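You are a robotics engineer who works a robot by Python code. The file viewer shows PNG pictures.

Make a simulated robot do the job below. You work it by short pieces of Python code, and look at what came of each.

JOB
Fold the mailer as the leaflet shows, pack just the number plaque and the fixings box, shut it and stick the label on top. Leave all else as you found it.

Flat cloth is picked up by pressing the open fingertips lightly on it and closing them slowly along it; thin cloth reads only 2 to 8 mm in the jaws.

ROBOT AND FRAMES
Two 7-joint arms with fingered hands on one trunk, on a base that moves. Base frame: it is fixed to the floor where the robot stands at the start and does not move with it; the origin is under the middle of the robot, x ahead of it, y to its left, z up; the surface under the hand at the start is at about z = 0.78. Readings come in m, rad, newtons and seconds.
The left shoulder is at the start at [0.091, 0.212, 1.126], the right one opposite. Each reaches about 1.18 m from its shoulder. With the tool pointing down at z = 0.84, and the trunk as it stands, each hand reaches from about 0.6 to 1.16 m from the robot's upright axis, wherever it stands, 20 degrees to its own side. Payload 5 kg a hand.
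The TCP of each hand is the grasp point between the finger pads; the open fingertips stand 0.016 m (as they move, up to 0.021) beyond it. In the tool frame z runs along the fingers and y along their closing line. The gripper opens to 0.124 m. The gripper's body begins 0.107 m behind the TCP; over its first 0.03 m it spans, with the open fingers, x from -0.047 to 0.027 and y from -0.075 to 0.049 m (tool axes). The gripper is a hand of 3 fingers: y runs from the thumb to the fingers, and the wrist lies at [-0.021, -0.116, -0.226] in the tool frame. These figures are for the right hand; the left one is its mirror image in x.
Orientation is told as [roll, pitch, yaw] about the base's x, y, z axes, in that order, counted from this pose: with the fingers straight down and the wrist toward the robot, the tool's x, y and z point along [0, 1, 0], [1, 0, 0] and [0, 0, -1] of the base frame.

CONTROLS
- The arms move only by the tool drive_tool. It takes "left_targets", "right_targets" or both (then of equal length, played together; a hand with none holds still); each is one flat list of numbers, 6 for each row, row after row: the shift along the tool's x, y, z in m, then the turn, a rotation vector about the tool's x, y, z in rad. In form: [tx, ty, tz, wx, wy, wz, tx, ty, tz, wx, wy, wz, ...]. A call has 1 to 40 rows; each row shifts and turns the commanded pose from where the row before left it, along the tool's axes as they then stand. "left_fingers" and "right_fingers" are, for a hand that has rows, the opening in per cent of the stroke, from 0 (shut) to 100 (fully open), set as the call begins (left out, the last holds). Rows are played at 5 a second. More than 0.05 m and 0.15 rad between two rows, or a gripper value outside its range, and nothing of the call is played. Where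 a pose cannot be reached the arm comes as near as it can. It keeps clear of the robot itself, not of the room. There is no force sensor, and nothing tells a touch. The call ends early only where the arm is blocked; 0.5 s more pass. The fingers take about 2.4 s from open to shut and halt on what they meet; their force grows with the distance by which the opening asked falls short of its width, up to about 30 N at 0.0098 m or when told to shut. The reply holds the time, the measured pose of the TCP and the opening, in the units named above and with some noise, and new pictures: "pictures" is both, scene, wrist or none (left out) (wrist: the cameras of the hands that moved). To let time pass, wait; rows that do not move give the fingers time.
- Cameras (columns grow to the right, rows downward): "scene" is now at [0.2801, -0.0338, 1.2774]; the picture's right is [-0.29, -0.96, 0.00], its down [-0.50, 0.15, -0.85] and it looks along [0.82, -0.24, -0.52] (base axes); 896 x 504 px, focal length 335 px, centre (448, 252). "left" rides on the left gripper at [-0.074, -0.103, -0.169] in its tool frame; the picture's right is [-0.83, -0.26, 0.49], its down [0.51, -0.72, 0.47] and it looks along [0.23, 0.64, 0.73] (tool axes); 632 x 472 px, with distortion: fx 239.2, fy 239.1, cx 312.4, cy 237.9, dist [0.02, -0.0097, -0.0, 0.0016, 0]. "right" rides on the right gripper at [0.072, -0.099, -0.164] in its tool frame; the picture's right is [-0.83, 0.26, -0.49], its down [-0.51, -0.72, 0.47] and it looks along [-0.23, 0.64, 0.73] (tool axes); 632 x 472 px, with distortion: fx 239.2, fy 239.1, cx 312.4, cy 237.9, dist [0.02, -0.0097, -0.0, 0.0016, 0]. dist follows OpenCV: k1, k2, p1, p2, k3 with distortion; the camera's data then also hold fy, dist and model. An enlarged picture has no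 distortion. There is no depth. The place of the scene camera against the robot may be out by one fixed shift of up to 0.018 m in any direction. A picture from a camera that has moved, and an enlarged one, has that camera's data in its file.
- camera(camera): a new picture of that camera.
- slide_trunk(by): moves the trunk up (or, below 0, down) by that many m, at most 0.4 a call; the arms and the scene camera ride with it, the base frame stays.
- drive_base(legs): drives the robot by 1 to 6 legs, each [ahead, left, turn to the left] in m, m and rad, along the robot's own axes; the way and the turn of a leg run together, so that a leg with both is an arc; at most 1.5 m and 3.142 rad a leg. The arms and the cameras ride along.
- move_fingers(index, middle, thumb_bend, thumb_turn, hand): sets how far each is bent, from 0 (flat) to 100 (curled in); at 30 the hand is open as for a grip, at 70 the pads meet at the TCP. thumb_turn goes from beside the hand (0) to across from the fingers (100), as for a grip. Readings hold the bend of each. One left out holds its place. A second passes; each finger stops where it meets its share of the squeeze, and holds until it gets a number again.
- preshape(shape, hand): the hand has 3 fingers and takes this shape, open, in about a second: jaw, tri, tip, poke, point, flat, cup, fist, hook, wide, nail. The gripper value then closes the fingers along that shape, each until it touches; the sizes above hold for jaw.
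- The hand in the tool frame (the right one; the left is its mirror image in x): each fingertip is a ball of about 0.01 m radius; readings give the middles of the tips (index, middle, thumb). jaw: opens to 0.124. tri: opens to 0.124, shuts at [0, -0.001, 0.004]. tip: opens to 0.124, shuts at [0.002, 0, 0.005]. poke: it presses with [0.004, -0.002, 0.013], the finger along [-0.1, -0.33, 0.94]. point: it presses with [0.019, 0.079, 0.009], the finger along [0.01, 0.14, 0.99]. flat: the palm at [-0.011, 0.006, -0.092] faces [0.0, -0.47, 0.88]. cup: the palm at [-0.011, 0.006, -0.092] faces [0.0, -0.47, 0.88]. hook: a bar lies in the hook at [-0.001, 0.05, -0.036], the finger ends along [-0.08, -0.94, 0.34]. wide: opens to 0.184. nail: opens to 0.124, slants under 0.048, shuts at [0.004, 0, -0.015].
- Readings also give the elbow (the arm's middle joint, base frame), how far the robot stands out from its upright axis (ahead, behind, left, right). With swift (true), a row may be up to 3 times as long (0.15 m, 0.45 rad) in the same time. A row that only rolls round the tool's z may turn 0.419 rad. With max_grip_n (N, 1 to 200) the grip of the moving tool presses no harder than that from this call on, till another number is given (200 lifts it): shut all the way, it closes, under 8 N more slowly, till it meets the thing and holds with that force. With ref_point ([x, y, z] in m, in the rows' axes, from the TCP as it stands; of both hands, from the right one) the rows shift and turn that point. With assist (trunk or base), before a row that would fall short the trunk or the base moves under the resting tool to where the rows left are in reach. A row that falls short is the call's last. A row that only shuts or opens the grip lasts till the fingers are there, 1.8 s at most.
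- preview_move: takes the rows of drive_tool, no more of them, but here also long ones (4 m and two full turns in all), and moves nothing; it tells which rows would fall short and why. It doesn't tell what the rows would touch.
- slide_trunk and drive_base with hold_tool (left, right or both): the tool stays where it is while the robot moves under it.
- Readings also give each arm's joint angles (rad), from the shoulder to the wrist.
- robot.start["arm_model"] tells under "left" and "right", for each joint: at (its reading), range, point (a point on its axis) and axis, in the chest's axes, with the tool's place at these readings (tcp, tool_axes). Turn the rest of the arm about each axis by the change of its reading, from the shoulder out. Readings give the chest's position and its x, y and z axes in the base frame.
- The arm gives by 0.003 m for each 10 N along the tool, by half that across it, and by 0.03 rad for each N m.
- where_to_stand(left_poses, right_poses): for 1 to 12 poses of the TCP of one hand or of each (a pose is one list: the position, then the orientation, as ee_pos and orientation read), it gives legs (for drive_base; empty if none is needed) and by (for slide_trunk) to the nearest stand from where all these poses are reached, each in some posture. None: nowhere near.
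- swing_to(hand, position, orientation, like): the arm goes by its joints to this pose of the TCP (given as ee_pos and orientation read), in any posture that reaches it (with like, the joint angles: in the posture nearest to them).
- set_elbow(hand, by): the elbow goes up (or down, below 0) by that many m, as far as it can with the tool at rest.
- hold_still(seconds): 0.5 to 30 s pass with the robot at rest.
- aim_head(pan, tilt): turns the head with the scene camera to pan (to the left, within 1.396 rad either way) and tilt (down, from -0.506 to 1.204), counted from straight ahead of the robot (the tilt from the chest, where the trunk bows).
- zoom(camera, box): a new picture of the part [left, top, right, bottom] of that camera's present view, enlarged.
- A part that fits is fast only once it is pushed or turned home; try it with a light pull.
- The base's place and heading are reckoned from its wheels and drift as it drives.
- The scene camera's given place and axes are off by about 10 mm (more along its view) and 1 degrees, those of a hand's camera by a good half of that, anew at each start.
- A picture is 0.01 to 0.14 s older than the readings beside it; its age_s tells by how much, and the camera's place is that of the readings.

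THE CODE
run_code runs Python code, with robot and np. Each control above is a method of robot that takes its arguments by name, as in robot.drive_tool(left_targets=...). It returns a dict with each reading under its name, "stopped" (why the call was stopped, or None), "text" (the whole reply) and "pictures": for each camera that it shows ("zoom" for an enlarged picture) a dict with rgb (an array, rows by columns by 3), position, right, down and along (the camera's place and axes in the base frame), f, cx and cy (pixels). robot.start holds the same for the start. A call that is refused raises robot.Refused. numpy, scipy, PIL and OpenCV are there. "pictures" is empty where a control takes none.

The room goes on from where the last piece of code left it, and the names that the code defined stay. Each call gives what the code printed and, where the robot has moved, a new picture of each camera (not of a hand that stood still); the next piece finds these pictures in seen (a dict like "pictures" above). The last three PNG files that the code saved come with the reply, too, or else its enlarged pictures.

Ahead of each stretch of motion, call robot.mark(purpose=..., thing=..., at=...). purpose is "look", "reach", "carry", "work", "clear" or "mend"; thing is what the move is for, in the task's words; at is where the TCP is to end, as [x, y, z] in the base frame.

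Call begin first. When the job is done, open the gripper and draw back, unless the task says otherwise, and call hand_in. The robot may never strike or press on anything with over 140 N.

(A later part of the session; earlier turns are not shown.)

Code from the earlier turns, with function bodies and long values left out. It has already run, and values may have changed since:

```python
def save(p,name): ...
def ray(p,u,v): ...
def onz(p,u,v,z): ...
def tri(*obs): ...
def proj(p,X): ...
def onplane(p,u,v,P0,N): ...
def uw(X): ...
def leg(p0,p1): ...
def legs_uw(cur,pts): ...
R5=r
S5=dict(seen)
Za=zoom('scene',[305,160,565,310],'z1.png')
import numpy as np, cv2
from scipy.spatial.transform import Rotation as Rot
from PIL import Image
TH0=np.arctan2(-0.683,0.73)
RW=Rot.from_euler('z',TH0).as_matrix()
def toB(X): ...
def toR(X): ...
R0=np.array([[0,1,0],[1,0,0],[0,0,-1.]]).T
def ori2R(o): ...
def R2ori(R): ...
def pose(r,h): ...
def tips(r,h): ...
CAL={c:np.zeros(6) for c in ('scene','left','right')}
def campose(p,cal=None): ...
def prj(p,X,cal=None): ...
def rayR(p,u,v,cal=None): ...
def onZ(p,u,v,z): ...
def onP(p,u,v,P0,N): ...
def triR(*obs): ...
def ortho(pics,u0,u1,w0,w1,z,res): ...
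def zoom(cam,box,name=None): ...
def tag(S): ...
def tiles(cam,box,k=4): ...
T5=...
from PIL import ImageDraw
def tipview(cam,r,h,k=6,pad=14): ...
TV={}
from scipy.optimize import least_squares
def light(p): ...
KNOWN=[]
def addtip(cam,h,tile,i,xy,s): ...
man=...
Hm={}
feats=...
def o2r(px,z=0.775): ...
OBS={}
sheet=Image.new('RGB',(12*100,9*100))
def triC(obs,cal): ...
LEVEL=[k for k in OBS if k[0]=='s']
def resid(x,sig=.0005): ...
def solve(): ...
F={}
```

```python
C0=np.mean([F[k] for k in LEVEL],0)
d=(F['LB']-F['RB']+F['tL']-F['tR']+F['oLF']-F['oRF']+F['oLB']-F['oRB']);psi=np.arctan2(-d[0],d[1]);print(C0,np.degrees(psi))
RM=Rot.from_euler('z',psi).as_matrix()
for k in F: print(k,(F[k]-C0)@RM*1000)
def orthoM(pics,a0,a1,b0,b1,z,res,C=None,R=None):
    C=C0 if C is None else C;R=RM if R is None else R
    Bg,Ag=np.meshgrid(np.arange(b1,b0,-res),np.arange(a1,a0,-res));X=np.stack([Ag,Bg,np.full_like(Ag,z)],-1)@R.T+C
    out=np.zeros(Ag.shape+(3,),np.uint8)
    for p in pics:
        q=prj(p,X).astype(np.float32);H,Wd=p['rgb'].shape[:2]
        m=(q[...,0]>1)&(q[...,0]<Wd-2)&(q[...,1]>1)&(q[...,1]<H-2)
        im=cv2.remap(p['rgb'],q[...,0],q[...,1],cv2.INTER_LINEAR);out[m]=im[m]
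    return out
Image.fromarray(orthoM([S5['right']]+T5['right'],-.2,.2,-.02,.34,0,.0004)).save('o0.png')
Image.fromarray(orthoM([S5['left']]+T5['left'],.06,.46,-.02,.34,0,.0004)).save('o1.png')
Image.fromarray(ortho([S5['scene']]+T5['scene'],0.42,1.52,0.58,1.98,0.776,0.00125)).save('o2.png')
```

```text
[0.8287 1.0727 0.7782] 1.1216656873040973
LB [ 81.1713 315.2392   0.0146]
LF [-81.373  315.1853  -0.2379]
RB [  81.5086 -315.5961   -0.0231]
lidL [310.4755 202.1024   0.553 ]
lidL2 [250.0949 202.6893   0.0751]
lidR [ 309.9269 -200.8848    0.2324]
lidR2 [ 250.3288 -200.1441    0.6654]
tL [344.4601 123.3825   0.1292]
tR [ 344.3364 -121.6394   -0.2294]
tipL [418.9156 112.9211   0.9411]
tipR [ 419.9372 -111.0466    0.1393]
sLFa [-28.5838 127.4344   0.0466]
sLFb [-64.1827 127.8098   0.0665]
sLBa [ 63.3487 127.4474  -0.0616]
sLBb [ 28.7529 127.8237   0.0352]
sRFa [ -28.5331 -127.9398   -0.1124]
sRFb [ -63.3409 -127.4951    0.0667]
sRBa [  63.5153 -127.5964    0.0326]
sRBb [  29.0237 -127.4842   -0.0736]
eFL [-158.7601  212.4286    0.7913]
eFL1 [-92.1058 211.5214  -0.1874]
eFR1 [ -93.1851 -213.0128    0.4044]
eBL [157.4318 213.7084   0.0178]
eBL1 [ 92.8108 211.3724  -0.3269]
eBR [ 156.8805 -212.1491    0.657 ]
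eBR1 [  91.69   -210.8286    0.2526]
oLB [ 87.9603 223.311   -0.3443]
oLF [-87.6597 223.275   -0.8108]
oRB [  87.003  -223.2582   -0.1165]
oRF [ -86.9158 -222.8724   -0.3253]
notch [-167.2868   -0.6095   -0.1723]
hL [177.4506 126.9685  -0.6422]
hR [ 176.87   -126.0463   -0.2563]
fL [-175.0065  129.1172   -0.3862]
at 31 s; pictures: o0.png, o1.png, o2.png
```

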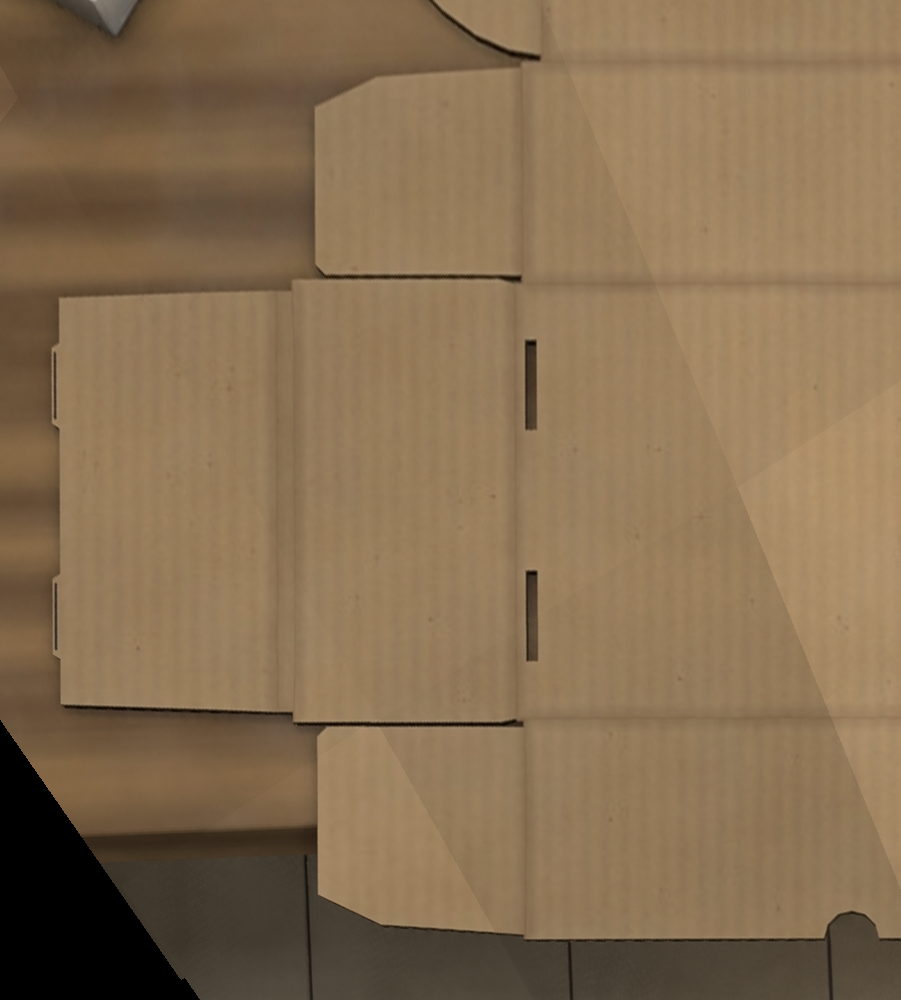

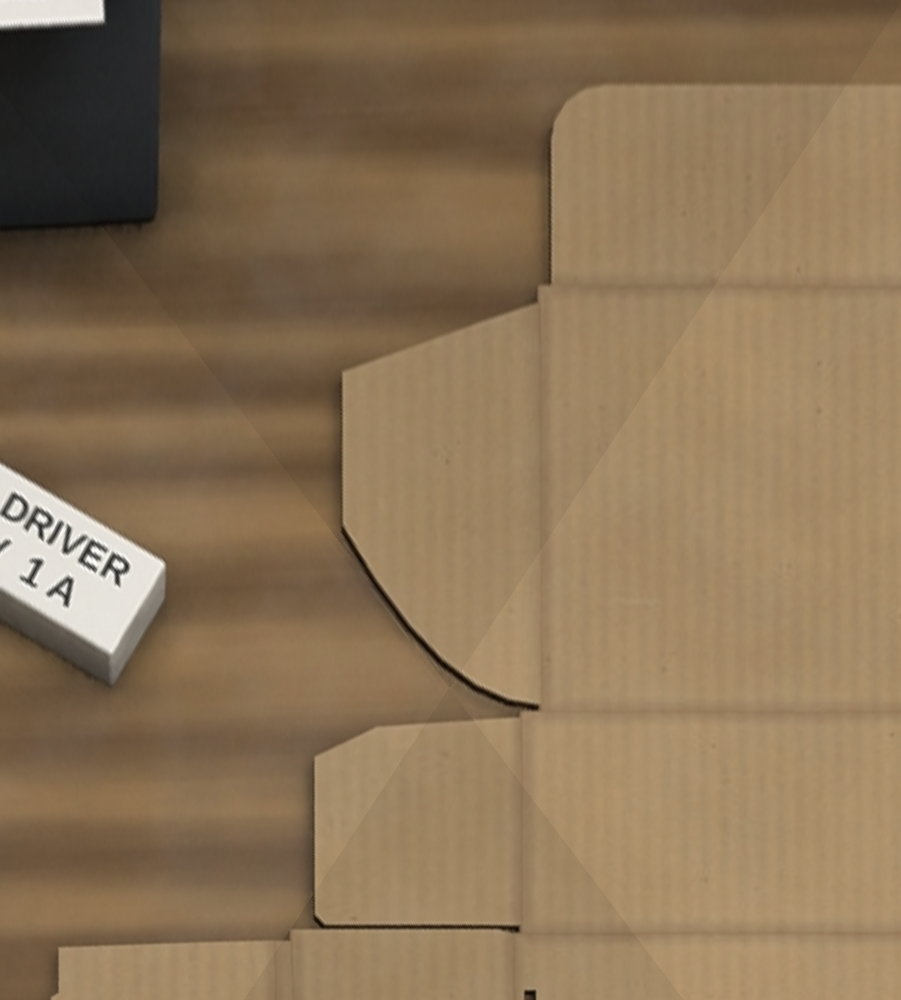

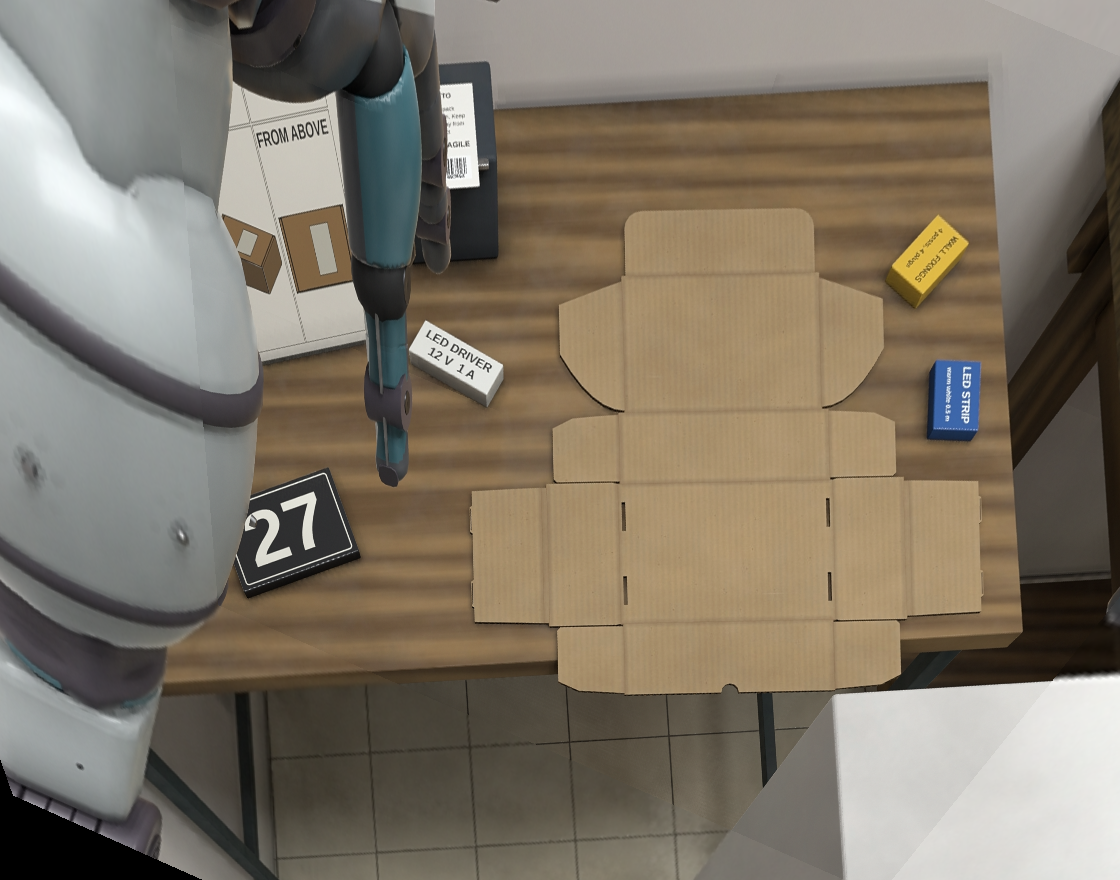

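```python
open('/workdir/runs/start0/kin.py','w').write('''
AM=robot.start['arm_model']
def rotm(ax,a):
    x,y,z=ax;K=np.array([[0,-z,y],[z,0,-x],[-y,x,0]]);return np.eye(3)+np.sin(a)*K+(1-np.cos(a))*K@K
KM={}
for h in AM:
    m=AM[h];ax=np.array(m['axis']);ax/=np.linalg.norm(ax,axis=1)[:,None]
    T=np.array(m['tool_axes']).T;a,_,b=np.linalg.svd(T)
    KM[h]=dict(q0=np.array(m['at']),lim=np.array(m['range']),pt=np.array(m['point']),ax=ax,tcp=np.array(m['tcp']),R=a@b)
def chest(r):
    A=np.array(r['chest axes']).T;a,_,b=np.linalg.svd(A);return toR(r['chest position']),RW.T@a@b
def fk(h,q,ch):
    m=KM[h];t=ch[0].copy();R=ch[1].copy();P=[];A=[]
    for i in range(7):
        p=R@m['pt'][i]+t;P.append(p);A.append(R@m['ax'][i])
        R=R@rotm(m['ax'][i],q[i]-m['q0'][i]);t=p-R@m['pt'][i]
    return R@m['tcp']+t,R@m['R'],np.array(P),np.array(A)
def ik(h,p,R,q,ch,it=60,pull=None):
    q=np.array(q,float);lim=KM[h]['lim']
    for k in range(it):
        x,Rx,P,A=fk(h,q,ch);e=np.concatenate([p-x,0.3*Rot.from_matrix(R@Rx.T).as_rotvec()])
        if np.linalg.norm(e)<2e-4 and (pull is None or k>20): break
        J=np.concatenate([np.cross(A,x-P),0.3*A],1).T;free=np.ones(7,bool)
        for _ in range(3):
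            Jf=J*free;Ji=Jf.T@np.linalg.inv(Jf@Jf.T+1e-4*np.eye(6));dq=Ji@e
            if pull is not None: dq=dq+((np.eye(7)-Ji@Jf)@pull(q,P,A))*free
            bad=((q+dq<lim[:,0]+.02)&(dq<0))|((q+dq>lim[:,1]-.02)&(dq>0))
            if not (bad&free).any(): break
            free&=~bad
        dq*=min(1,0.3/(np.abs(dq).max()+1e-9));q=np.clip(q+dq,lim[:,0],lim[:,1])
    return q,np.linalg.norm(e)
''')
exec(open('/workdir/runs/start0/kin.py').read())
for h in ('left','right'):
    x,R,P,A=fk(h,R5[h+'_joint angles'],chest(R5));print(h,x,pose(R5,h)[0],Rot.from_matrix(R.T@pose(R5,h)[1]).as_rotvec(),toR(R5[h+'_elbow']));print(P);print('tool frame joints',(P[4:]-x)@R,A[4:]@R)
print('robot',toR([0.9027,1.0632,0]),np.degrees(-0.899-TH0))
sc,L_,R_=S5['scene'],S5['left'],S5['right']
X,e=triR((sc,496,272),(R_,168,310));print('box corner',X,e);hb=X[2]
print(triR((sc,599,232),(R_,363,352)))
for uv in [(599,231),(660,504),(896,452)]: print(onZ(sc,*uv,hb))
for uv in [(470,428),(512,503),(218,400),(228,488)]: print('floor',onZ(sc,*uv,0))
for uv in [(343,455),(330,418)]: print('floorL',onZ(L_,*uv,0))
print('table',onZ(L_,181,461,.776),onZ(L_,176,312,.776),onZ(sc,547,234,.776),onZ(sc,448,144,.776))
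```

```text
left [0.6269 1.4049 1.1089] [0.6275 1.4077 1.11  ] [-0.0025  0.0005  0.0014] [0.3469 1.7007 1.0136]
[[-0.0098  1.5125  1.3322]
 [ 0.0022  1.5955  1.3322]
 [ 0.098   1.6322  1.2319]
 [ 0.347   1.6991  1.0151]
 [ 0.4235  1.6166  1.1079]
 [ 0.5157  1.4427  1.3347]
 [ 0.5484  1.4379  1.2906]]
tool frame joints [[ 0.1802 -0.2317  0.0013]
 [ 0.0213 -0.1158 -0.2256]
 [ 0.0213 -0.0827 -0.1816]] [[ 0.529  -0.3863  0.7556]
 [-0.8219 -0.4549  0.3428]
 [-0.     -0.6018 -0.7987]]
right [0.5341 0.9191 1.1097] [0.535  0.9206 1.1091] [ 0.0009  0.0005 -0.0003] [0.0526 0.753  1.53  ]
[[-0.0464  1.2593  1.3322]
 [-0.0584  1.1764  1.3322]
 [-0.0353  1.0494  1.3951]
 [ 0.0527  0.7542  1.5311]
 [ 0.1832  0.7866  1.4746]
 [ 0.4163  0.9146  1.3352]
 [ 0.4491  0.9099  1.2912]]
tool frame joints [[-0.1814 -0.3281 -0.3651]
 [-0.0214 -0.1158 -0.2255]
 [-0.0213 -0.0827 -0.1816]] [[ 0.533   0.707   0.4648]
 [-0.4713  0.7043 -0.5308]
 [ 0.0001  0.6018  0.7986]]
robot [-0.0672  1.3931  0.    ] -8.414007803158201
box corner [0.5248 1.0344 0.9411] [0.0007, 0.0007]
(array([0.547 , 0.7244, 0.9331]), [0.0003, 0.0003])
[0.5436 0.7304 0.9411]
[0.0843 1.045  0.9411]
[-0.011   0.6823  0.9411]
floor [0.523  1.0373 0.    ]
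floor [0.2385 1.0131 0.    ]
floor [1.0644 1.9807 0.    ]
floor [0.6983 1.9354 0.    ]
floorL [0.5462 1.9529 0.    ]
floorL [0.6836 1.95   0.    ]
table [0.6569 1.9712 0.776 ] [1.0678 1.9898 0.776 ] [0.7292 0.7075 0.776 ] [1.4208 0.7448 0.776 ]
at 31 s; pictures: none, as the robot has not moved
```

```python
r=robot.preview_move(left_targets=[0,0.1,0.2,0,0,0],right_targets=[0,0.1,0.05,0,0,0.5]);print(r)
r=robot.preview_move(left_targets=[0,-0.2,0.3,0,0,0]);print(r)
print(robot.where_to_stand(left_poses=[[*toB([0.85,1.18,0.79]),0,0,TH0]],right_poses=[[*toB([1.19,0.83,0.79]),0,0,TH0-0.6]]))
print([m for m in dir(robot) if not m.startswith('_')])
```

```text
{'stopped': None, 'text': 'every row is in reach\nleft fingertips at the last pose, as now bent (base frame): [[1.519, 0.459, 0.905], [1.539, 0.474, 0.904], [1.437, 0.577, 0.907]]\nright fingertips at the last pose, as now bent (base frame): [[1.103, 0.16, 1.055], [1.078, 0.155, 1.054], [1.069, 0.3, 1.057]]', 'every row is in reach': '', 'left fingertips at the last pose, as now bent (base frame)': [[1.519, 0.459, 0.905], [1.539, 0.474, 0.904], [1.437, 0.577, 0.907]], 'right fingertips at the last pose, as now bent (base frame)': [[1.103, 0.16, 1.055], [1.078, 0.155, 1.054], [1.069, 0.3, 1.057]], 'pictures': {}}
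{'stopped': None, 'text': 'every row is in reach\nleft fingertips at the last pose, as now bent (base frame): [[1.332, 0.694, 0.805], [1.352, 0.708, 0.804], [1.25, 0.811, 0.807]]', 'every row is in reach': '', 'left fingertips at the last pose, as now bent (base frame)': [[1.332, 0.694, 0.805], [1.352, 0.708, 0.804], [1.25, 0.811, 0.807]], 'pictures': {}}
{'stopped': None, 'text': 'legs: [[0.45, 0.0, 0.0]]\nby: -0.1', 'legs': [[0.45, 0.0, 0.0]], 'by': -0.1, 'pictures': {}}
['Refused', 'start']
at 31 s; pictures: scene
```

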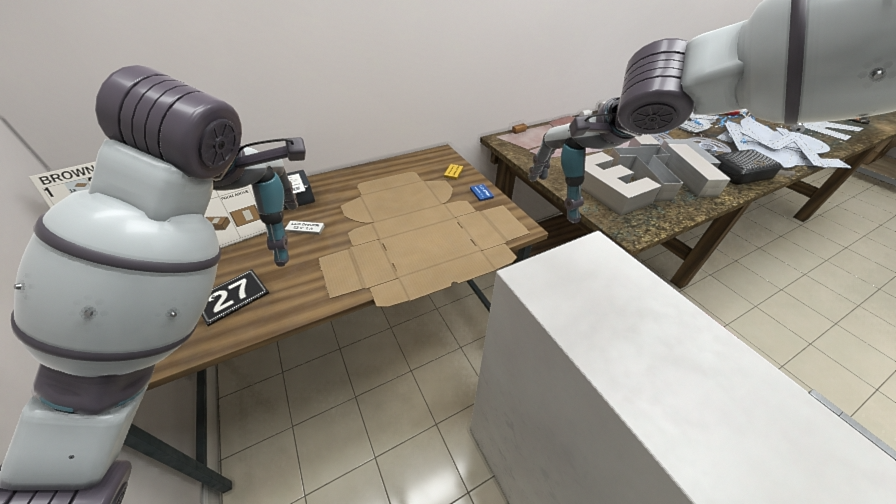

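```python
open('/workdir/runs/start0/col.py','w').write('''
def seg(a,b,r0,r1=None,n=None):
    a=np.array(a,float);b=np.array(b,float);r1=r0 if r1 is None else r1
    n=n or max(2,int(np.linalg.norm(b-a)/(0.7*min(r0,r1)))+1);t=np.linspace(0,1,n)[:,None]
    return np.hstack([a+(b-a)*t,r0+(r1-r0)*t])
def jawtips(op):
    g=0.0105+0.061*op/100.
    return np.array([[0.0085,g,0.0045],[-0.016,g,0.005],[0,-g-0.0005,0.003]])
def handsph(h,tp):
    # tp: tips in the RIGHT hand's tool frame; returns spheres (tool frame) and labels
    S=[];Lb=[]
    def add(s,l): S.append(s);Lb.extend([l]*len(s))
    for i in (0,1):
        t=np.array(tp[i]);k=np.array([t[0],0.033,-0.098]);d=t-k;L=np.linalg.norm(d);n=np.array([0,d[2],-d[1]])/L
        bow=np.sqrt(max(0.113**2-L*L,0))*0.42
        m=k+0.5*d+n*bow
        add(seg(t,t,.01,n=1),'tip');add(seg(t+(m-t)*.2,m,.0115,.0125),'fing');add(seg(m,k,.0125,.014),'fing')
    t=np.array(tp[2]);k=np.array([-0.002,-0.046,-0.112]);d=t-k;L=np.linalg.norm(d);n=-np.array([0,d[2],-d[1]])/L
    m=k+0.56*d+n*np.sqrt(max(0.119**2-L*L,0))*0.42
    add(seg(t,t,.01,n=1),'tip');add(seg(t+(m-t)*.2,m,.0125,.014),'thumb');add(seg(m+(k-m)*.25,k,.019,.02),'thumb')
    add(seg([-0.004,0.022,-0.112],[-0.015,-0.06,-0.145],.024,.033),'palm')
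    add(seg([-0.021,-0.075,-0.172],[-0.021,-0.09,-0.19],.045,.045),'palm')
    add(seg([0.075,-0.103,-0.172],[0.075,-0.103,-0.172],.024,n=1),'cam');add(seg([0.06,-0.105,-0.18],[0.0,-0.1,-0.19],.014),'cam')
    S=np.vstack(S)
    if h=='left': S[:,0]*=-1
    return S,Lb
def armsph(h,q,ch,tp):
    x,R,P,A=fk(h,q,ch);S,Lb=handsph(h,tp);S=S.copy();S[:,:3]=x+S[:,:3]@R.T;S=[S];Lb=list(Lb)
    def add(s,l): S.append(s);Lb.extend([l]*len(s))
    add(seg(P[5]-A[5]*.022,P[5]+A[5]*.022,.058),'wrist')
    f=-A[4] if (P[5]-P[4])@A[4]<0 else A[4]
    add(seg(P[5]-f*.06,P[5]-f*.09,.045),'fore');add(seg(P[5]-f*.155,P[5]-f*.2,.076),'fore');add(seg(P[5]-f*.25,P[3],.05),'fore')
    add(seg(P[3],P[3],.07,n=1),'elbow');add(seg(P[3],P[2],.055,.075),'upper')
    return np.vstack(S),Lb
def drawsph(p,S,im=None,col=(255,0,0)):
    im=im or Image.fromarray(p['rgb']);d=ImageDraw.Draw(im);o,M=campose(p);ang=np.linspace(0,6.283,24)
    for s in S:
        x=s[:3];a=x-o
        if a@M[:,2]<s[3]+.03: continue
        a=a/np.linalg.norm(a);e1=np.cross(a,M[:,0]);e1/=np.linalg.norm(e1);e2=np.cross(a,e1)
        d.line([tuple(c) for c in prj(p,x+s[3]*(np.outer(np.cos(ang),e1)+np.outer(np.sin(ang),e2)))],fill=col)
    return im
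''')
exec(open('/workdir/runs/start0/col.py').read())
z=zoom('scene',[496,20,896,245]);drawsph(z,armsph('right',R5['right_joint angles'],chest(R5),jawtips(100))[0]).save('z1.png')
z=zoom('scene',[0,50,600,504]);drawsph(z,armsph('left',R5['left_joint angles'],chest(R5),jawtips(100))[0]).save('z2.png')
```

```text
at 31 s; pictures: z1.png, z2.png
```

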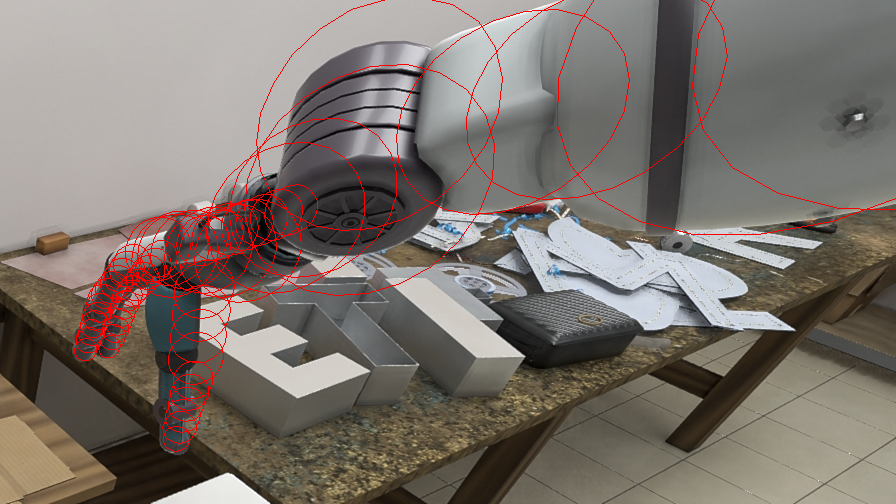

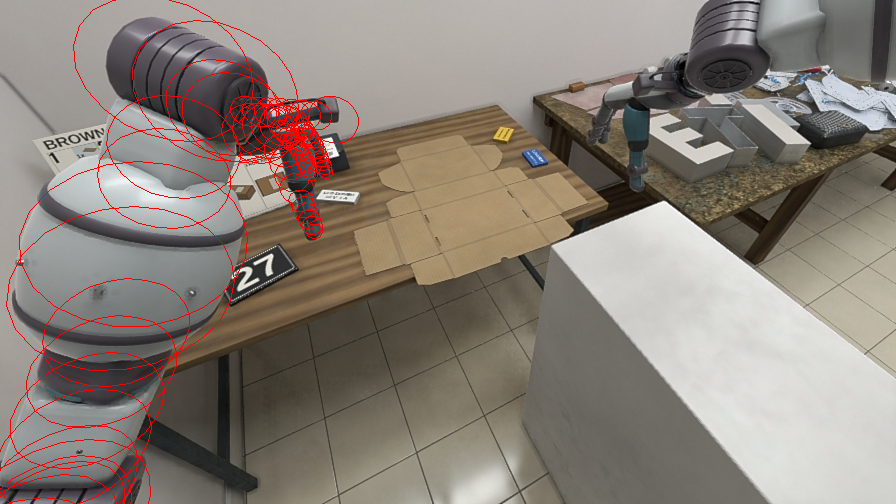

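```python
robot.mark(purpose='look',thing='room between the base and the sign box',at=[1.02,0.307,1.109])
r=robot.aim_head(pan=-0.3,tilt=1.2); P6=dict(r['pictures']['scene'],cam='scene')
print(campose(P6))
for uv in [(448,503),(200,503),(700,503)]: print(onZ(P6,*uv,0),onZ(P6,*uv,0.3))
```

```text
(array([0.084 , 1.3557, 1.4321]), array([[-0.4062, -0.8574,  0.316 ],
       [-0.9138,  0.3806, -0.1419],
       [ 0.0014, -0.3464, -0.9381]]))
[-0.3064  1.527   0.    ] [-0.2246  1.4911  0.3   ]
[0.0532 2.3351 0.    ] [0.0596 2.1299 0.3   ]
[-0.6725  0.7045  0.    ] [-0.514   0.8409  0.3   ]
at 32 s; pictures: scene
```

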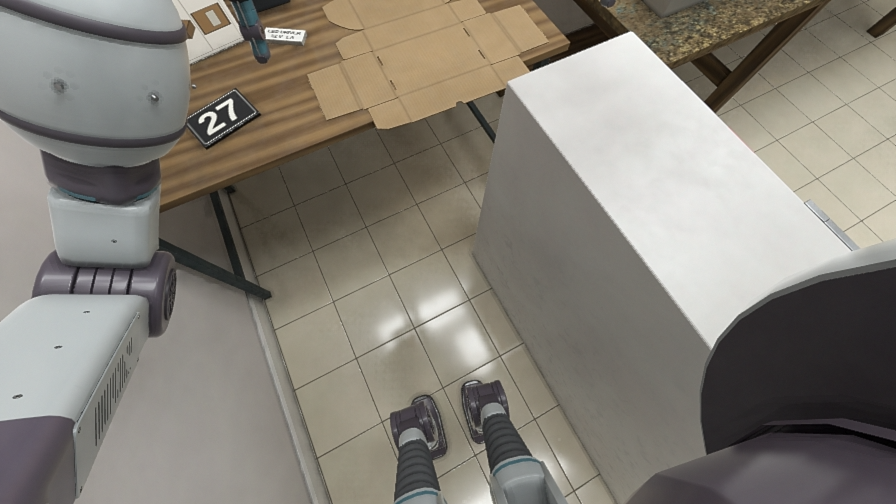

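```python
base=np.array([-0.0672,1.3931,0]);Rb=Rot.from_euler('z',np.radians(-8.41)).as_matrix()
for uv,z in [((465,382),0.02),((412,397),0.02),((508,400),.08),((391,420),.08),((545,463),.5),((567,503),.55),((394,503),.55)]: print(uv,(onZ(P6,*uv,z)-base)@Rb)
for uv in [(473,252),(615,503)]: print('box foot',onZ(P6,*uv,0))
for uv in [(268,310),(325,503)]: print('wall foot',onZ(P6,*uv,0))
print(onZ(P6,713,346,.94),onZ(P6,508,81,.94))
s=open('col.py').read().replace("P[5]-A[5]*.022,P[5]+A[5]*.022,.058","P[5]-A[5]*.02,P[5]+A[5]*.02,.048").replace("[0.075,-0.103,-0.172],.024","[0.075,-0.103,-0.172],.021").replace("k=np.array([-0.002,-0.046,-0.112])","k=np.array([-0.002,-0.04,-0.112])")
s+='''
# ---- mailer model (frame M: a away, b left, z up; origin top of the base's middle)
HA,HB,HW=0.087,0.1335,0.0885
def rect(a0,a1,b0,b1): return np.array([[a0,b0],[a1,b0],[a1,b1],[a0,b1]],float)
PAN={'base':(None,None,None,rect(-HA,HA,-HB,HB)),
 'front':('base',[-HA,0,0],[0,1,0],rect(-HA-HW,-HA,-.1305,.1305)),
 'back':('base',[HA,0,0],[0,-1,0],rect(HA,HA+HW,-.1305,.1305)),
 'lid':('back',[HA+HW,0,0],[0,-1,0],rect(HA+HW,.345,-.1233,.1233)),
 'tuck':('lid',[.345,0,0],[0,-1,0],np.array([[.345,-.1195],[.41,-.1195],[.426,-.103],[.426,.103],[.41,.1195],[.345,.1195]]))}
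for n,s_ in (('L',1),('R',-1)):
    m=np.array([1,s_])
    PAN['ef'+n]=('front',[0,s_*.1305,0],[s_,0,0],np.array([[-.0905,.1305],[-.0905,.2135],[-.158,.2135],[-.17,.189],[-.1735,.1305]])*m)
    PAN['eb'+n]=('back',[0,s_*.1305,0],[s_,0,0],np.array([[.0905,.1305],[.0905,.2135],[.158,.2135],[.17,.189],[.1735,.1305]])*m)
    PAN['out'+n]=('base',[0,s_*HB,0],[s_,0,0],rect(-.0885,.0885,HB,.2225)*m)
    PAN['str'+n]=('out'+n,[0,s_*.2225,0],[s_,0,0],rect(-.0845,.0845,.2225,.229)*m)
    PAN['inn'+n]=('str'+n,[0,s_*.229,0],[s_,0,0],np.array([[-.0845,.229],[.0845,.229],[.0815,.316],[-.0815,.316]])*m)
    PAN['fl'+n]=('lid',[0,s_*.1233,0],[s_,0,0],np.array([[.178,.1233],[.183,.143],[.197,.165],[.222,.186],[.249,.203],[.311,.203],[.339,.1233]])*m)
def panT(ang,C,RM_):
    T={'base':(RM_,np.array(C,float))}
    for n,(par,p,ax,poly) in PAN.items():
        if par is None: continue
        Rp,tp=T[par];Rl=rotm(np.array(ax,float),np.radians(ang.get(n,0)));p=np.array(p,float)
        T[n]=(Rp@Rl,tp+Rp@(p-Rl@p))
    return T
def ppt(T,n,a,b,z=0): return T[n][0]@np.array([a,b,z])+T[n][1]
def polydist(Q,poly):
    A=poly;B=np.roll(poly,-1,0);E=B-A;D=Q[:,None,:2]-A[None]
    t=np.clip((D*E).sum(2)/(E*E).sum(1),0,1);d=np.linalg.norm(D-t[...,None]*E,axis=2).min(1)
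    cr=E[None,:,0]*D[...,1]-E[None,:,1]*D[...,0];ins=(cr>=0).all(1)|(cr<=0).all(1)
    return np.hypot(np.where(ins,0,d),Q[:,2]+.0008)-.0008
def boxd(Q,c,hs,yaw=0):
    D=np.abs((Q-np.array(c))@rotm([0,0,1],np.radians(yaw)))-np.array(hs)
    return np.linalg.norm(np.maximum(D,0),axis=1)+np.minimum(D.max(1),0)
ZT=0.7763
ENV={'table':([1.04,1.35,ZT-.016],[.348,.63,.016],3),'sign':([-0.025,0.85,.47],[.56,.158,.47],3),'wallL':([0.5,2.45,1],[3,.5,1],3),'wallB':([1.92,1.3,1],[.5,3,1],3),
 'leaflet':([1.2,1.72,.93],[.09,.21,.16],14),'disp':([1.255,1.40,.815],[.045,.065,.04],2),'driver':([1.065,1.41,.786],[.022,.052,.011],-35),'strip':([1.015,0.787,.784],[.043,.029,.008],0),
 'fix':([1.195,0.82,.786],[.048,.02,.01],-38),'plaque':([0.85,1.62,.781],[.055,.075,.005],20)}
def clear(S,Lb,T=None,skip=()):
    out={};Lb=np.array(Lb)
    def put(n,d):
        for l in set(Lb):
            if (l,n) in skip or n in skip: continue
            out[l,n]=float(d[Lb==l].min())
    for n,e in ENV.items(): put(n,boxd(S[:,:3],*e)-S[:,3])
    if T:
        for n in PAN: put(n,polydist((S[:,:3]-T[n][1])@T[n][0],PAN[n][3])-S[:,3])
    return out
def armarm(S1,L1,S2,L2):
    D=np.linalg.norm(S1[:,None,:3]-S2[None,:,:3],axis=2)-S1[:,None,3]-S2[None,:,3];i,j=np.unravel_index(D.argmin(),D.shape);return float(D[i,j]),L1[i],L2[j]
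def drawbox(p,T,im=None,col=(255,0,0),names=None):
    im=im or Image.fromarray(p['rgb']);d=ImageDraw.Draw(im)
    for n in names or PAN:
        P=PAN[n][3];P=np.vstack([P,P[:1]]);P=np.vstack([np.linspace(a,b,6) for a,b in zip(P[:-1],P[1:])])
        X=np.c_[P,np.zeros(len(P))]@T[n][0].T+T[n][1];o,M=campose(p)
        if ((X-o)@M[:,2]).min()>0.03: d.line([tuple(c) for c in prj(p,X)],fill=col)
    return im
def HR(yaw=0,pitch=0,roll=0,spin=0):
    # fingers down, wrist toward -u. pitch>0: fingers point toward the hand's own +y; roll>0: fingers point to its left; yaw>0: to the left
    return Rot.from_euler('z',yaw,degrees=True).as_matrix()@Rot.from_euler('y',-pitch,degrees=True).as_matrix()@Rot.from_euler('x',roll,degrees=True).as_matrix()@R0@Rot.from_euler('z',spin,degrees=True).as_matrix()
'''
open('col.py','w').write(s);exec(s)
T=panT({},C0,RM);drawbox(Za,T).save('z1.png');print(HR(0,30,0),HR(0,0,30))
```

```text
(465, 382) [ 0.1141 -0.075   0.02  ]
(412, 397) [0.1173 0.1383 0.02  ]
(508, 400) [ 0.0137 -0.208   0.08  ]
(391, 420) [0.0646 0.223  0.08  ]
(545, 463) [-0.0979 -0.1882  0.5   ]
(567, 503) [-0.1686 -0.1978  0.55  ]
(394, 503) [-0.0664  0.1686  0.55  ]
box foot [0.5201 1.0349 0.    ]
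box foot [-0.5489  0.9821  0.    ]
wall foot [0.6371 1.9507 0.    ]
wall foot [-0.128   1.9279  0.    ]
[-0.0331  0.995   0.94  ] [0.5242 1.0325 0.94  ]
[[ 0.     0.866  0.5  ]
 [ 1.     0.     0.   ]
 [ 0.     0.5   -0.866]] [[ 0.     1.     0.   ]
 [ 0.866  0.     0.5  ]
 [ 0.5    0.    -0.866]]
at 32 s; pictures: z1.png
```

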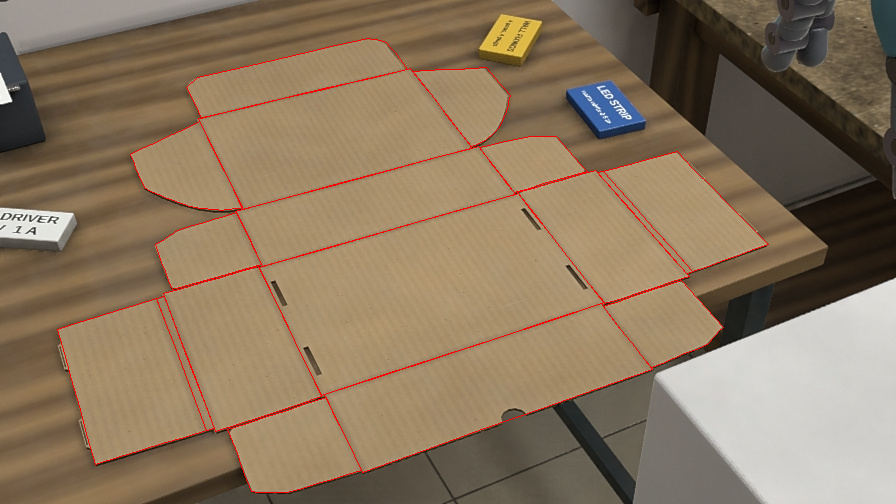

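```python
robot.mark(purpose='reach',thing='mailer',at=[float(x) for x in toB([0.79,0.83,1.11])])
L=legs_uw([0.9027,1.0632,-0.899],[(0.19,1.325,-10)]);print(L)
r=robot.drive_base(legs=L); print(r['text'])
r=robot.aim_head(pan=-0.25,tilt=0.85); R7=r
print(toR([*r['robot x, y, heading'][:2],0]))
```

```text
[[0.2648068630162134, -0.026074266132010165, -0.02768078574582744]]
clock: 34.9
left_ee_pos: [1.543, 0.3716, 1.1089]
left_orientation: [0.0, 0.001, -0.918]
left_gripper_width: 0.1235
left_shape: jaw
left_bend: [30.0, 30.0, 30.0, 97.0]
left_fingertips: [[-0.0081, 0.0707, 0.0041], [0.0166, 0.0711, 0.0051], [-0.0003, -0.0721, 0.0021]]
left_joint angles: [1.021, 0.356, -0.457, 2.061, 0.386, -1.951, 0.606]
left_elbow: [1.5491, 0.779, 1.0166]
right_ee_pos: [1.1352, 0.0895, 1.1095]
right_orientation: [-0.002, -0.001, -0.918]
right_gripper_width: 0.1237
right_shape: jaw
right_bend: [30.0, 30.0, 30.0, 97.0]
right_fingertips: [[0.0087, 0.0709, 0.0041], [-0.0153, 0.0718, 0.0049], [0.0009, -0.0723, 0.0026]]
right_joint angles: [-0.286, 2.121, 0.316, 2.044, 1.218, -0.649, 1.079]
right_elbow: [0.6785, 0.3087, 1.5306]
trunk travel left (down, up): [-0.517, 0.047]
robot x, y, heading: [1.0378, 0.8501, -0.921]
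stands out: [0.781, 0.26, 0.449, 0.711]
chest position: [1.0505, 0.8311, 1.3374]
chest axes: [[0.5816, -0.7608, -0.288], [0.7944, 0.6073, 0.0], [0.1749, -0.2288, 0.9576]]
head pan, tilt: [-0.302, 1.199]
[0.177  1.3298 0.    ]
at 36 s; pictures: scene, right, left
```

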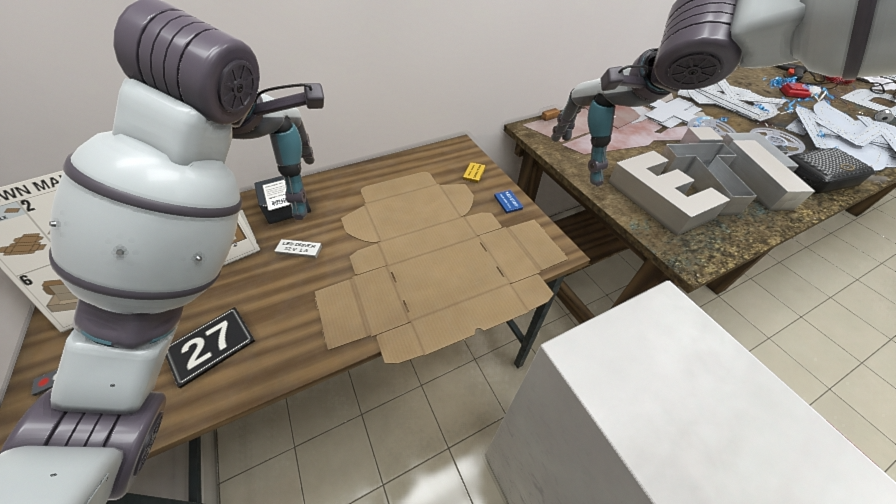

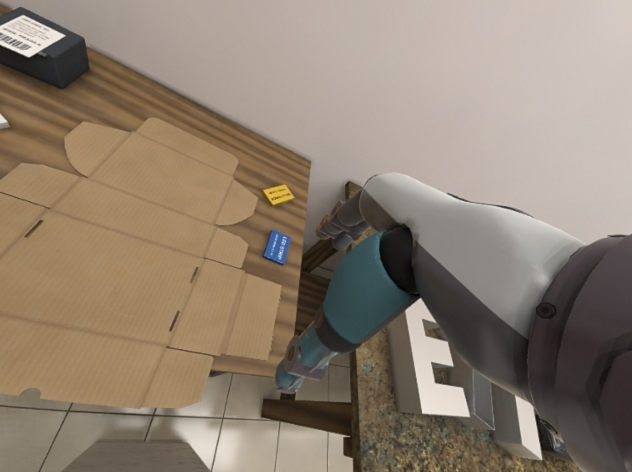

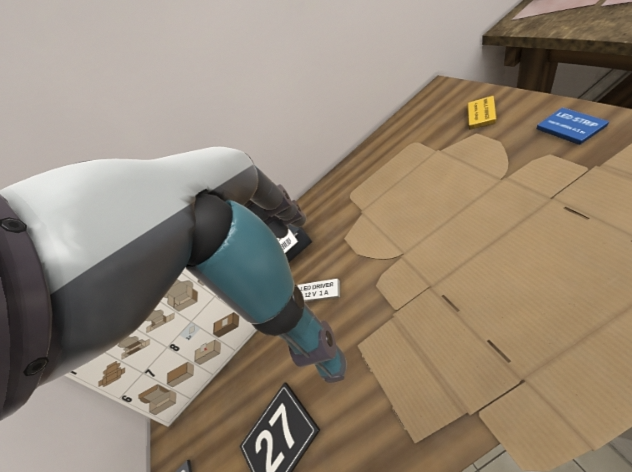

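```python
S7=tag(dict(seen))
T7={'scene':tiles('scene',[150,150,580,390],4),'right':tiles('right',[0,100,300,420],4),'left':tiles('left',[330,90,632,472],3)}
def rectpatch(pics,X0,half,res=.00025):
    g=np.arange(-half,half+1)*res;gw,gu=np.meshgrid(-g,-g);X=np.stack([X0[0]+gu,X0[1]+gw,np.full(gu.shape,X0[2])],-1)
    best=None
    for p in pics:
        qq=prj(p,X).astype(np.float32);H,Wd=p['rgb'].shape[:2];m=min(qq[...,0].min(),Wd-qq[...,0].max(),qq[...,1].min(),H-qq[...,1].max())
        if best is None or m>best[0]: best=(m,p,qq)
    m,p,qq=best
    if m<0: return None,None,None
    return cv2.remap(p['rgb'],qq[...,0],qq[...,1],cv2.INTER_LINEAR),p,qq
gray=lambda a:cv2.GaussianBlur(cv2.cvtColor(a,cv2.COLOR_RGB2GRAY).astype(np.float32),(0,0),1.5)
OBS7={}
for k,X0 in F.items():
    ref,_,_=rectpatch(T5['left'],X0,36)
    if ref is None: continue
    OBS7[k]=[];s=k
    for c in T7:
        im,p,qq=rectpatch(T7[c],X0,90)
        if im is None: continue
        M=cv2.matchTemplate(gray(im),gray(ref),cv2.TM_CCOEFF_NORMED);_,mx,_,loc=cv2.minMaxLoc(M)
        if mx>0.8 and 0<loc[0]<108 and 0<loc[1]<108:
            OBS7[k].append((light(p),*qq[loc[1]+36,loc[0]+36]));s+=f'  {c} {(54-loc[1])*.25:.1f},{(54-loc[0])*.25:.1f}'
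    print(s)
```

```text
LB  scene -2.8,4.5  left -4.0,3.5
LF  scene -2.8,3.5  left -4.5,3.0
RB  scene 1.0,5.0  right 4.0,5.8
lidL  scene -2.2,6.0  right 1.2,8.2  left -3.2,4.2
lidL2  scene -2.0,5.8  right 1.0,8.2  left -3.0,4.2
lidR  scene 0.2,6.2  right 4.0,7.0  left -2.0,4.8
lidR2  scene 0.2,5.8  right 4.5,6.2  left -1.5,4.5
tL  scene -1.8,6.2  right 2.0,8.2  left -3.0,4.2
tR  scene -0.5,6.5  right 3.5,7.8  left -2.5,4.8
tipL  scene -1.5,6.5  right 2.8,8.2  left -2.8,4.2
tipR  scene -0.5,7.0  right 4.0,8.2  left -2.5,5.2
sLFa  scene -1.5,3.8  left -3.0,3.0
sLFb  scene -1.5,3.8  left -3.2,2.8
sLBa  scene -1.8,4.5  right 0.5,6.5  left -3.0,3.5
sLBb  scene -1.5,4.2  right 0.5,6.0  left -3.0,3.2
sRFa  scene 0.0,4.0
sRFb  scene 0.0,4.0  right 2.2,5.0
sRBa  scene -0.2,4.8  right 2.8,5.8  left -1.8,3.5
sRBb  scene 0.0,4.5  right 2.2,5.5  left -2.0,3.0
eFL  scene -2.0,3.2
eFL1  scene -2.0,3.5  left -3.8,2.8
eFR1  scene 0.2,3.8  right 3.0,4.5
eBL  scene -2.2,5.2  right 0.0,7.5  left -3.5,3.8
eBL1  scene -2.0,4.8  left -3.5,3.5
eBR  scene 0.2,5.0  right 3.5,5.8  left -1.2,4.0
eBR1  scene 0.2,5.0  right 3.2,5.8  left -1.5,3.8
oLB  scene -2.0,4.8  left -3.5,3.5
oLF  scene -2.0,3.5  left -4.0,3.0
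oRB  scene 0.5,4.8  right 3.2,5.8  left -1.5,3.8
oRF  scene 0.5,3.8  right 3.0,4.8
notch  scene -0.5,3.0  right 1.5,4.8
hL  scene -1.8,5.2  right 1.0,7.2  left -3.2,3.8
hR  scene -0.2,5.2  right 2.8,6.5  left -2.0,4.2
fL
at 36 s; pictures: 112_zoom.png, 113_zoom.png, 114_zoom.png
```

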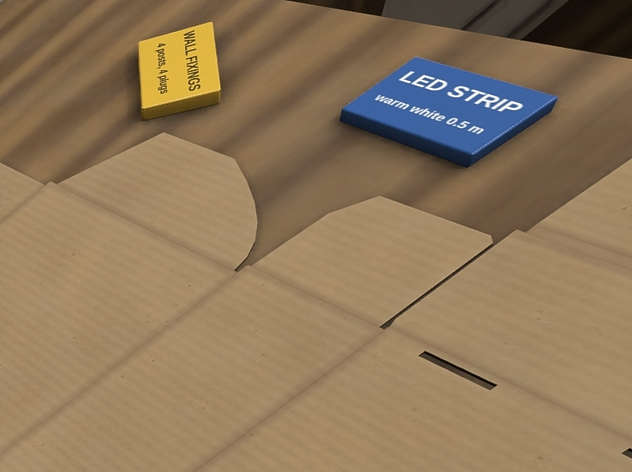

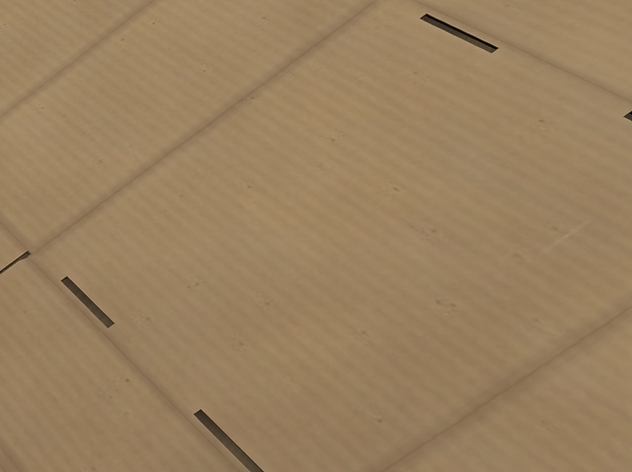

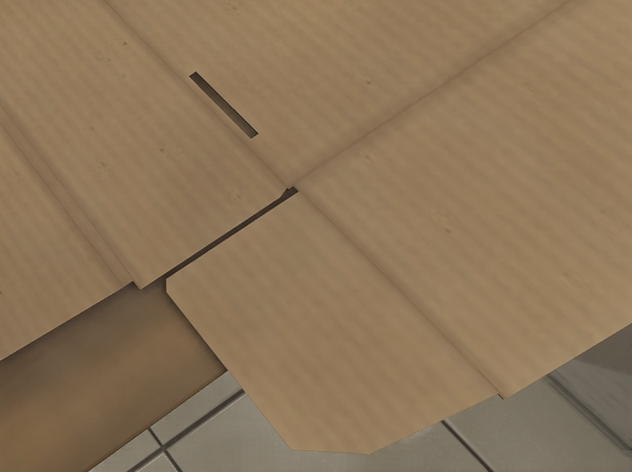

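```python
CN=('scene','left','right')
def pack(OB):
    rows=[]
    for k,obs in OB.items():
        for p,u,v in obs:
            o,M=campose(p,{c:np.zeros(6) for c in CN});rows.append((k,CN.index(p['cam']),o,M,np.array([(u-p['cx'])/p['f'],(v-p['cy'])/p['f'],1.])))
    return rows
KEYS=list(F);rows=[(0,)+r for r in pack(OBS)]+[(1,)+r for r in pack(OBS7)]
st=np.array([r[0] for r in rows]);ki=np.array([KEYS.index(r[1]) for r in rows]);ci=np.array([r[2] for r in rows]);Oo=np.array([r[3] for r in rows]);Mm=np.array([r[4] for r in rows]);Dd=np.array([r[5] for r in rows])
def rays2(x):
    cal=x[:18].reshape(3,6);nu=x[21:].reshape(2,3,6);c=cal[ci]+nu[st,ci]
    o=Oo+np.einsum('nij,nj->ni',Mm,c[:,:3]);d=np.einsum('nij,nj->ni',Mm,Rot.from_rotvec(c[:,3:]).apply(Dd));d/=np.linalg.norm(d,axis=1)[:,None]
    Rz=rotm([0,0,1],x[20]);m=st==0;o[m]=(o[m]-C0)@Rz.T+C0+[x[18],x[19],0];d[m]=d[m]@Rz.T
    Pm=np.eye(3)-d[:,:,None]*d[:,None,:];A=np.zeros((len(KEYS),3,3));b=np.zeros((len(KEYS),3));np.add.at(A,ki,Pm);np.add.at(b,ki,np.einsum('nij,nj->ni',Pm,o))
    X=np.linalg.solve(A,b[...,None])[...,0];return X,np.einsum('nij,nj->ni',Pm,X[ki]-o)
def res2(x):
    X,e=rays2(x);nu=x[21:].reshape(2,3,6);cal={c:x[6*i:6*i+6]+nu[0,i] for i,c in enumerate(CN)}
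    r=[x[:3]/[.009,.009,.012],x[3:6]/.015,x[6:9]/.006,x[9:12]/.01,x[12:15]/.006,x[15:18]/.01,x[18:21]/[.02,.02,.03],(nu/[.0005,.0005,.0005,.0015,.0015,.0015]).ravel(),e.ravel()/.0003,(X[:,2]-X[:,2].mean())/.0008]
    for p,u,v,Xk,s in KNOWN:
        o,d=rayR(p,u,v,cal);e=Xk-o;r.append((e-d*(e@d))/s)
    return np.concatenate(r)
s=least_squares(res2,np.concatenate([CAL[c] for c in CN]+[np.zeros(39)]),x_scale=.01,loss='soft_l1',f_scale=2)
print(s.cost,s.x[:18].reshape(3,6),s.x[18:21],s.x[21:].reshape(6,6),np.sqrt(np.diag(np.linalg.inv(s.jac.T@s.jac)))[:18])
for i,c in enumerate(CN): CAL[c]=s.x[6*i:6*i+6].copy()
X,e=rays2(s.x);F7=dict(zip(KEYS,X));print(np.abs(e).mean())
C0=np.mean([F7[k] for k in LEVEL],0)
d=(F7['LB']-F7['RB']+F7['tL']-F7['tR']+F7['oLF']-F7['oRF']+F7['oLB']-F7['oRB']);psi=np.arctan2(-d[0],d[1]);print(C0,np.degrees(psi),np.linalg.norm(F7['LB']-F7['RB']));RM=rotm([0,0,1],psi)
Image.fromarray(ortho([S7['scene']]+T7['scene'],0.42,1.52,0.58,1.98,C0[2]-.002,0.00125)).save('o2.png')
```

```text
33.99530510391391 [[-0.0081 -0.0004  0.0078 -0.0157 -0.0053 -0.025 ]
 [-0.0013  0.0107 -0.0032 -0.0001  0.0038 -0.0111]
 [ 0.0008 -0.0039 -0.0182  0.0002  0.003   0.0054]] [0.     0.0042 0.0058] [[ 0.     -0.      0.0001 -0.0005 -0.0002 -0.0001]
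 [ 0.0005 -0.     -0.0003 -0.0003  0.0008  0.0009]
 [-0.0003 -0.0005 -0.0002  0.0011 -0.0001  0.0004]
 [-0.      0.     -0.0001  0.0003  0.0002 -0.0001]
 [-0.0005  0.0001  0.0002  0.0003 -0.0007 -0.0012]
 [ 0.0003  0.0005  0.0002 -0.0011  0.0002 -0.0003]] [0.0017 0.0009 0.0012 0.0015 0.0023 0.0019 0.0009 0.0007 0.0017 0.0019 0.0021 0.002  0.0009 0.0008 0.0018 0.002  0.0019 0.0019]
5.4192101626361845e-05
[0.8277 1.0765 0.7798] 1.40647444955936 0.6300025856041861
at 36 s; pictures: o2.png
```

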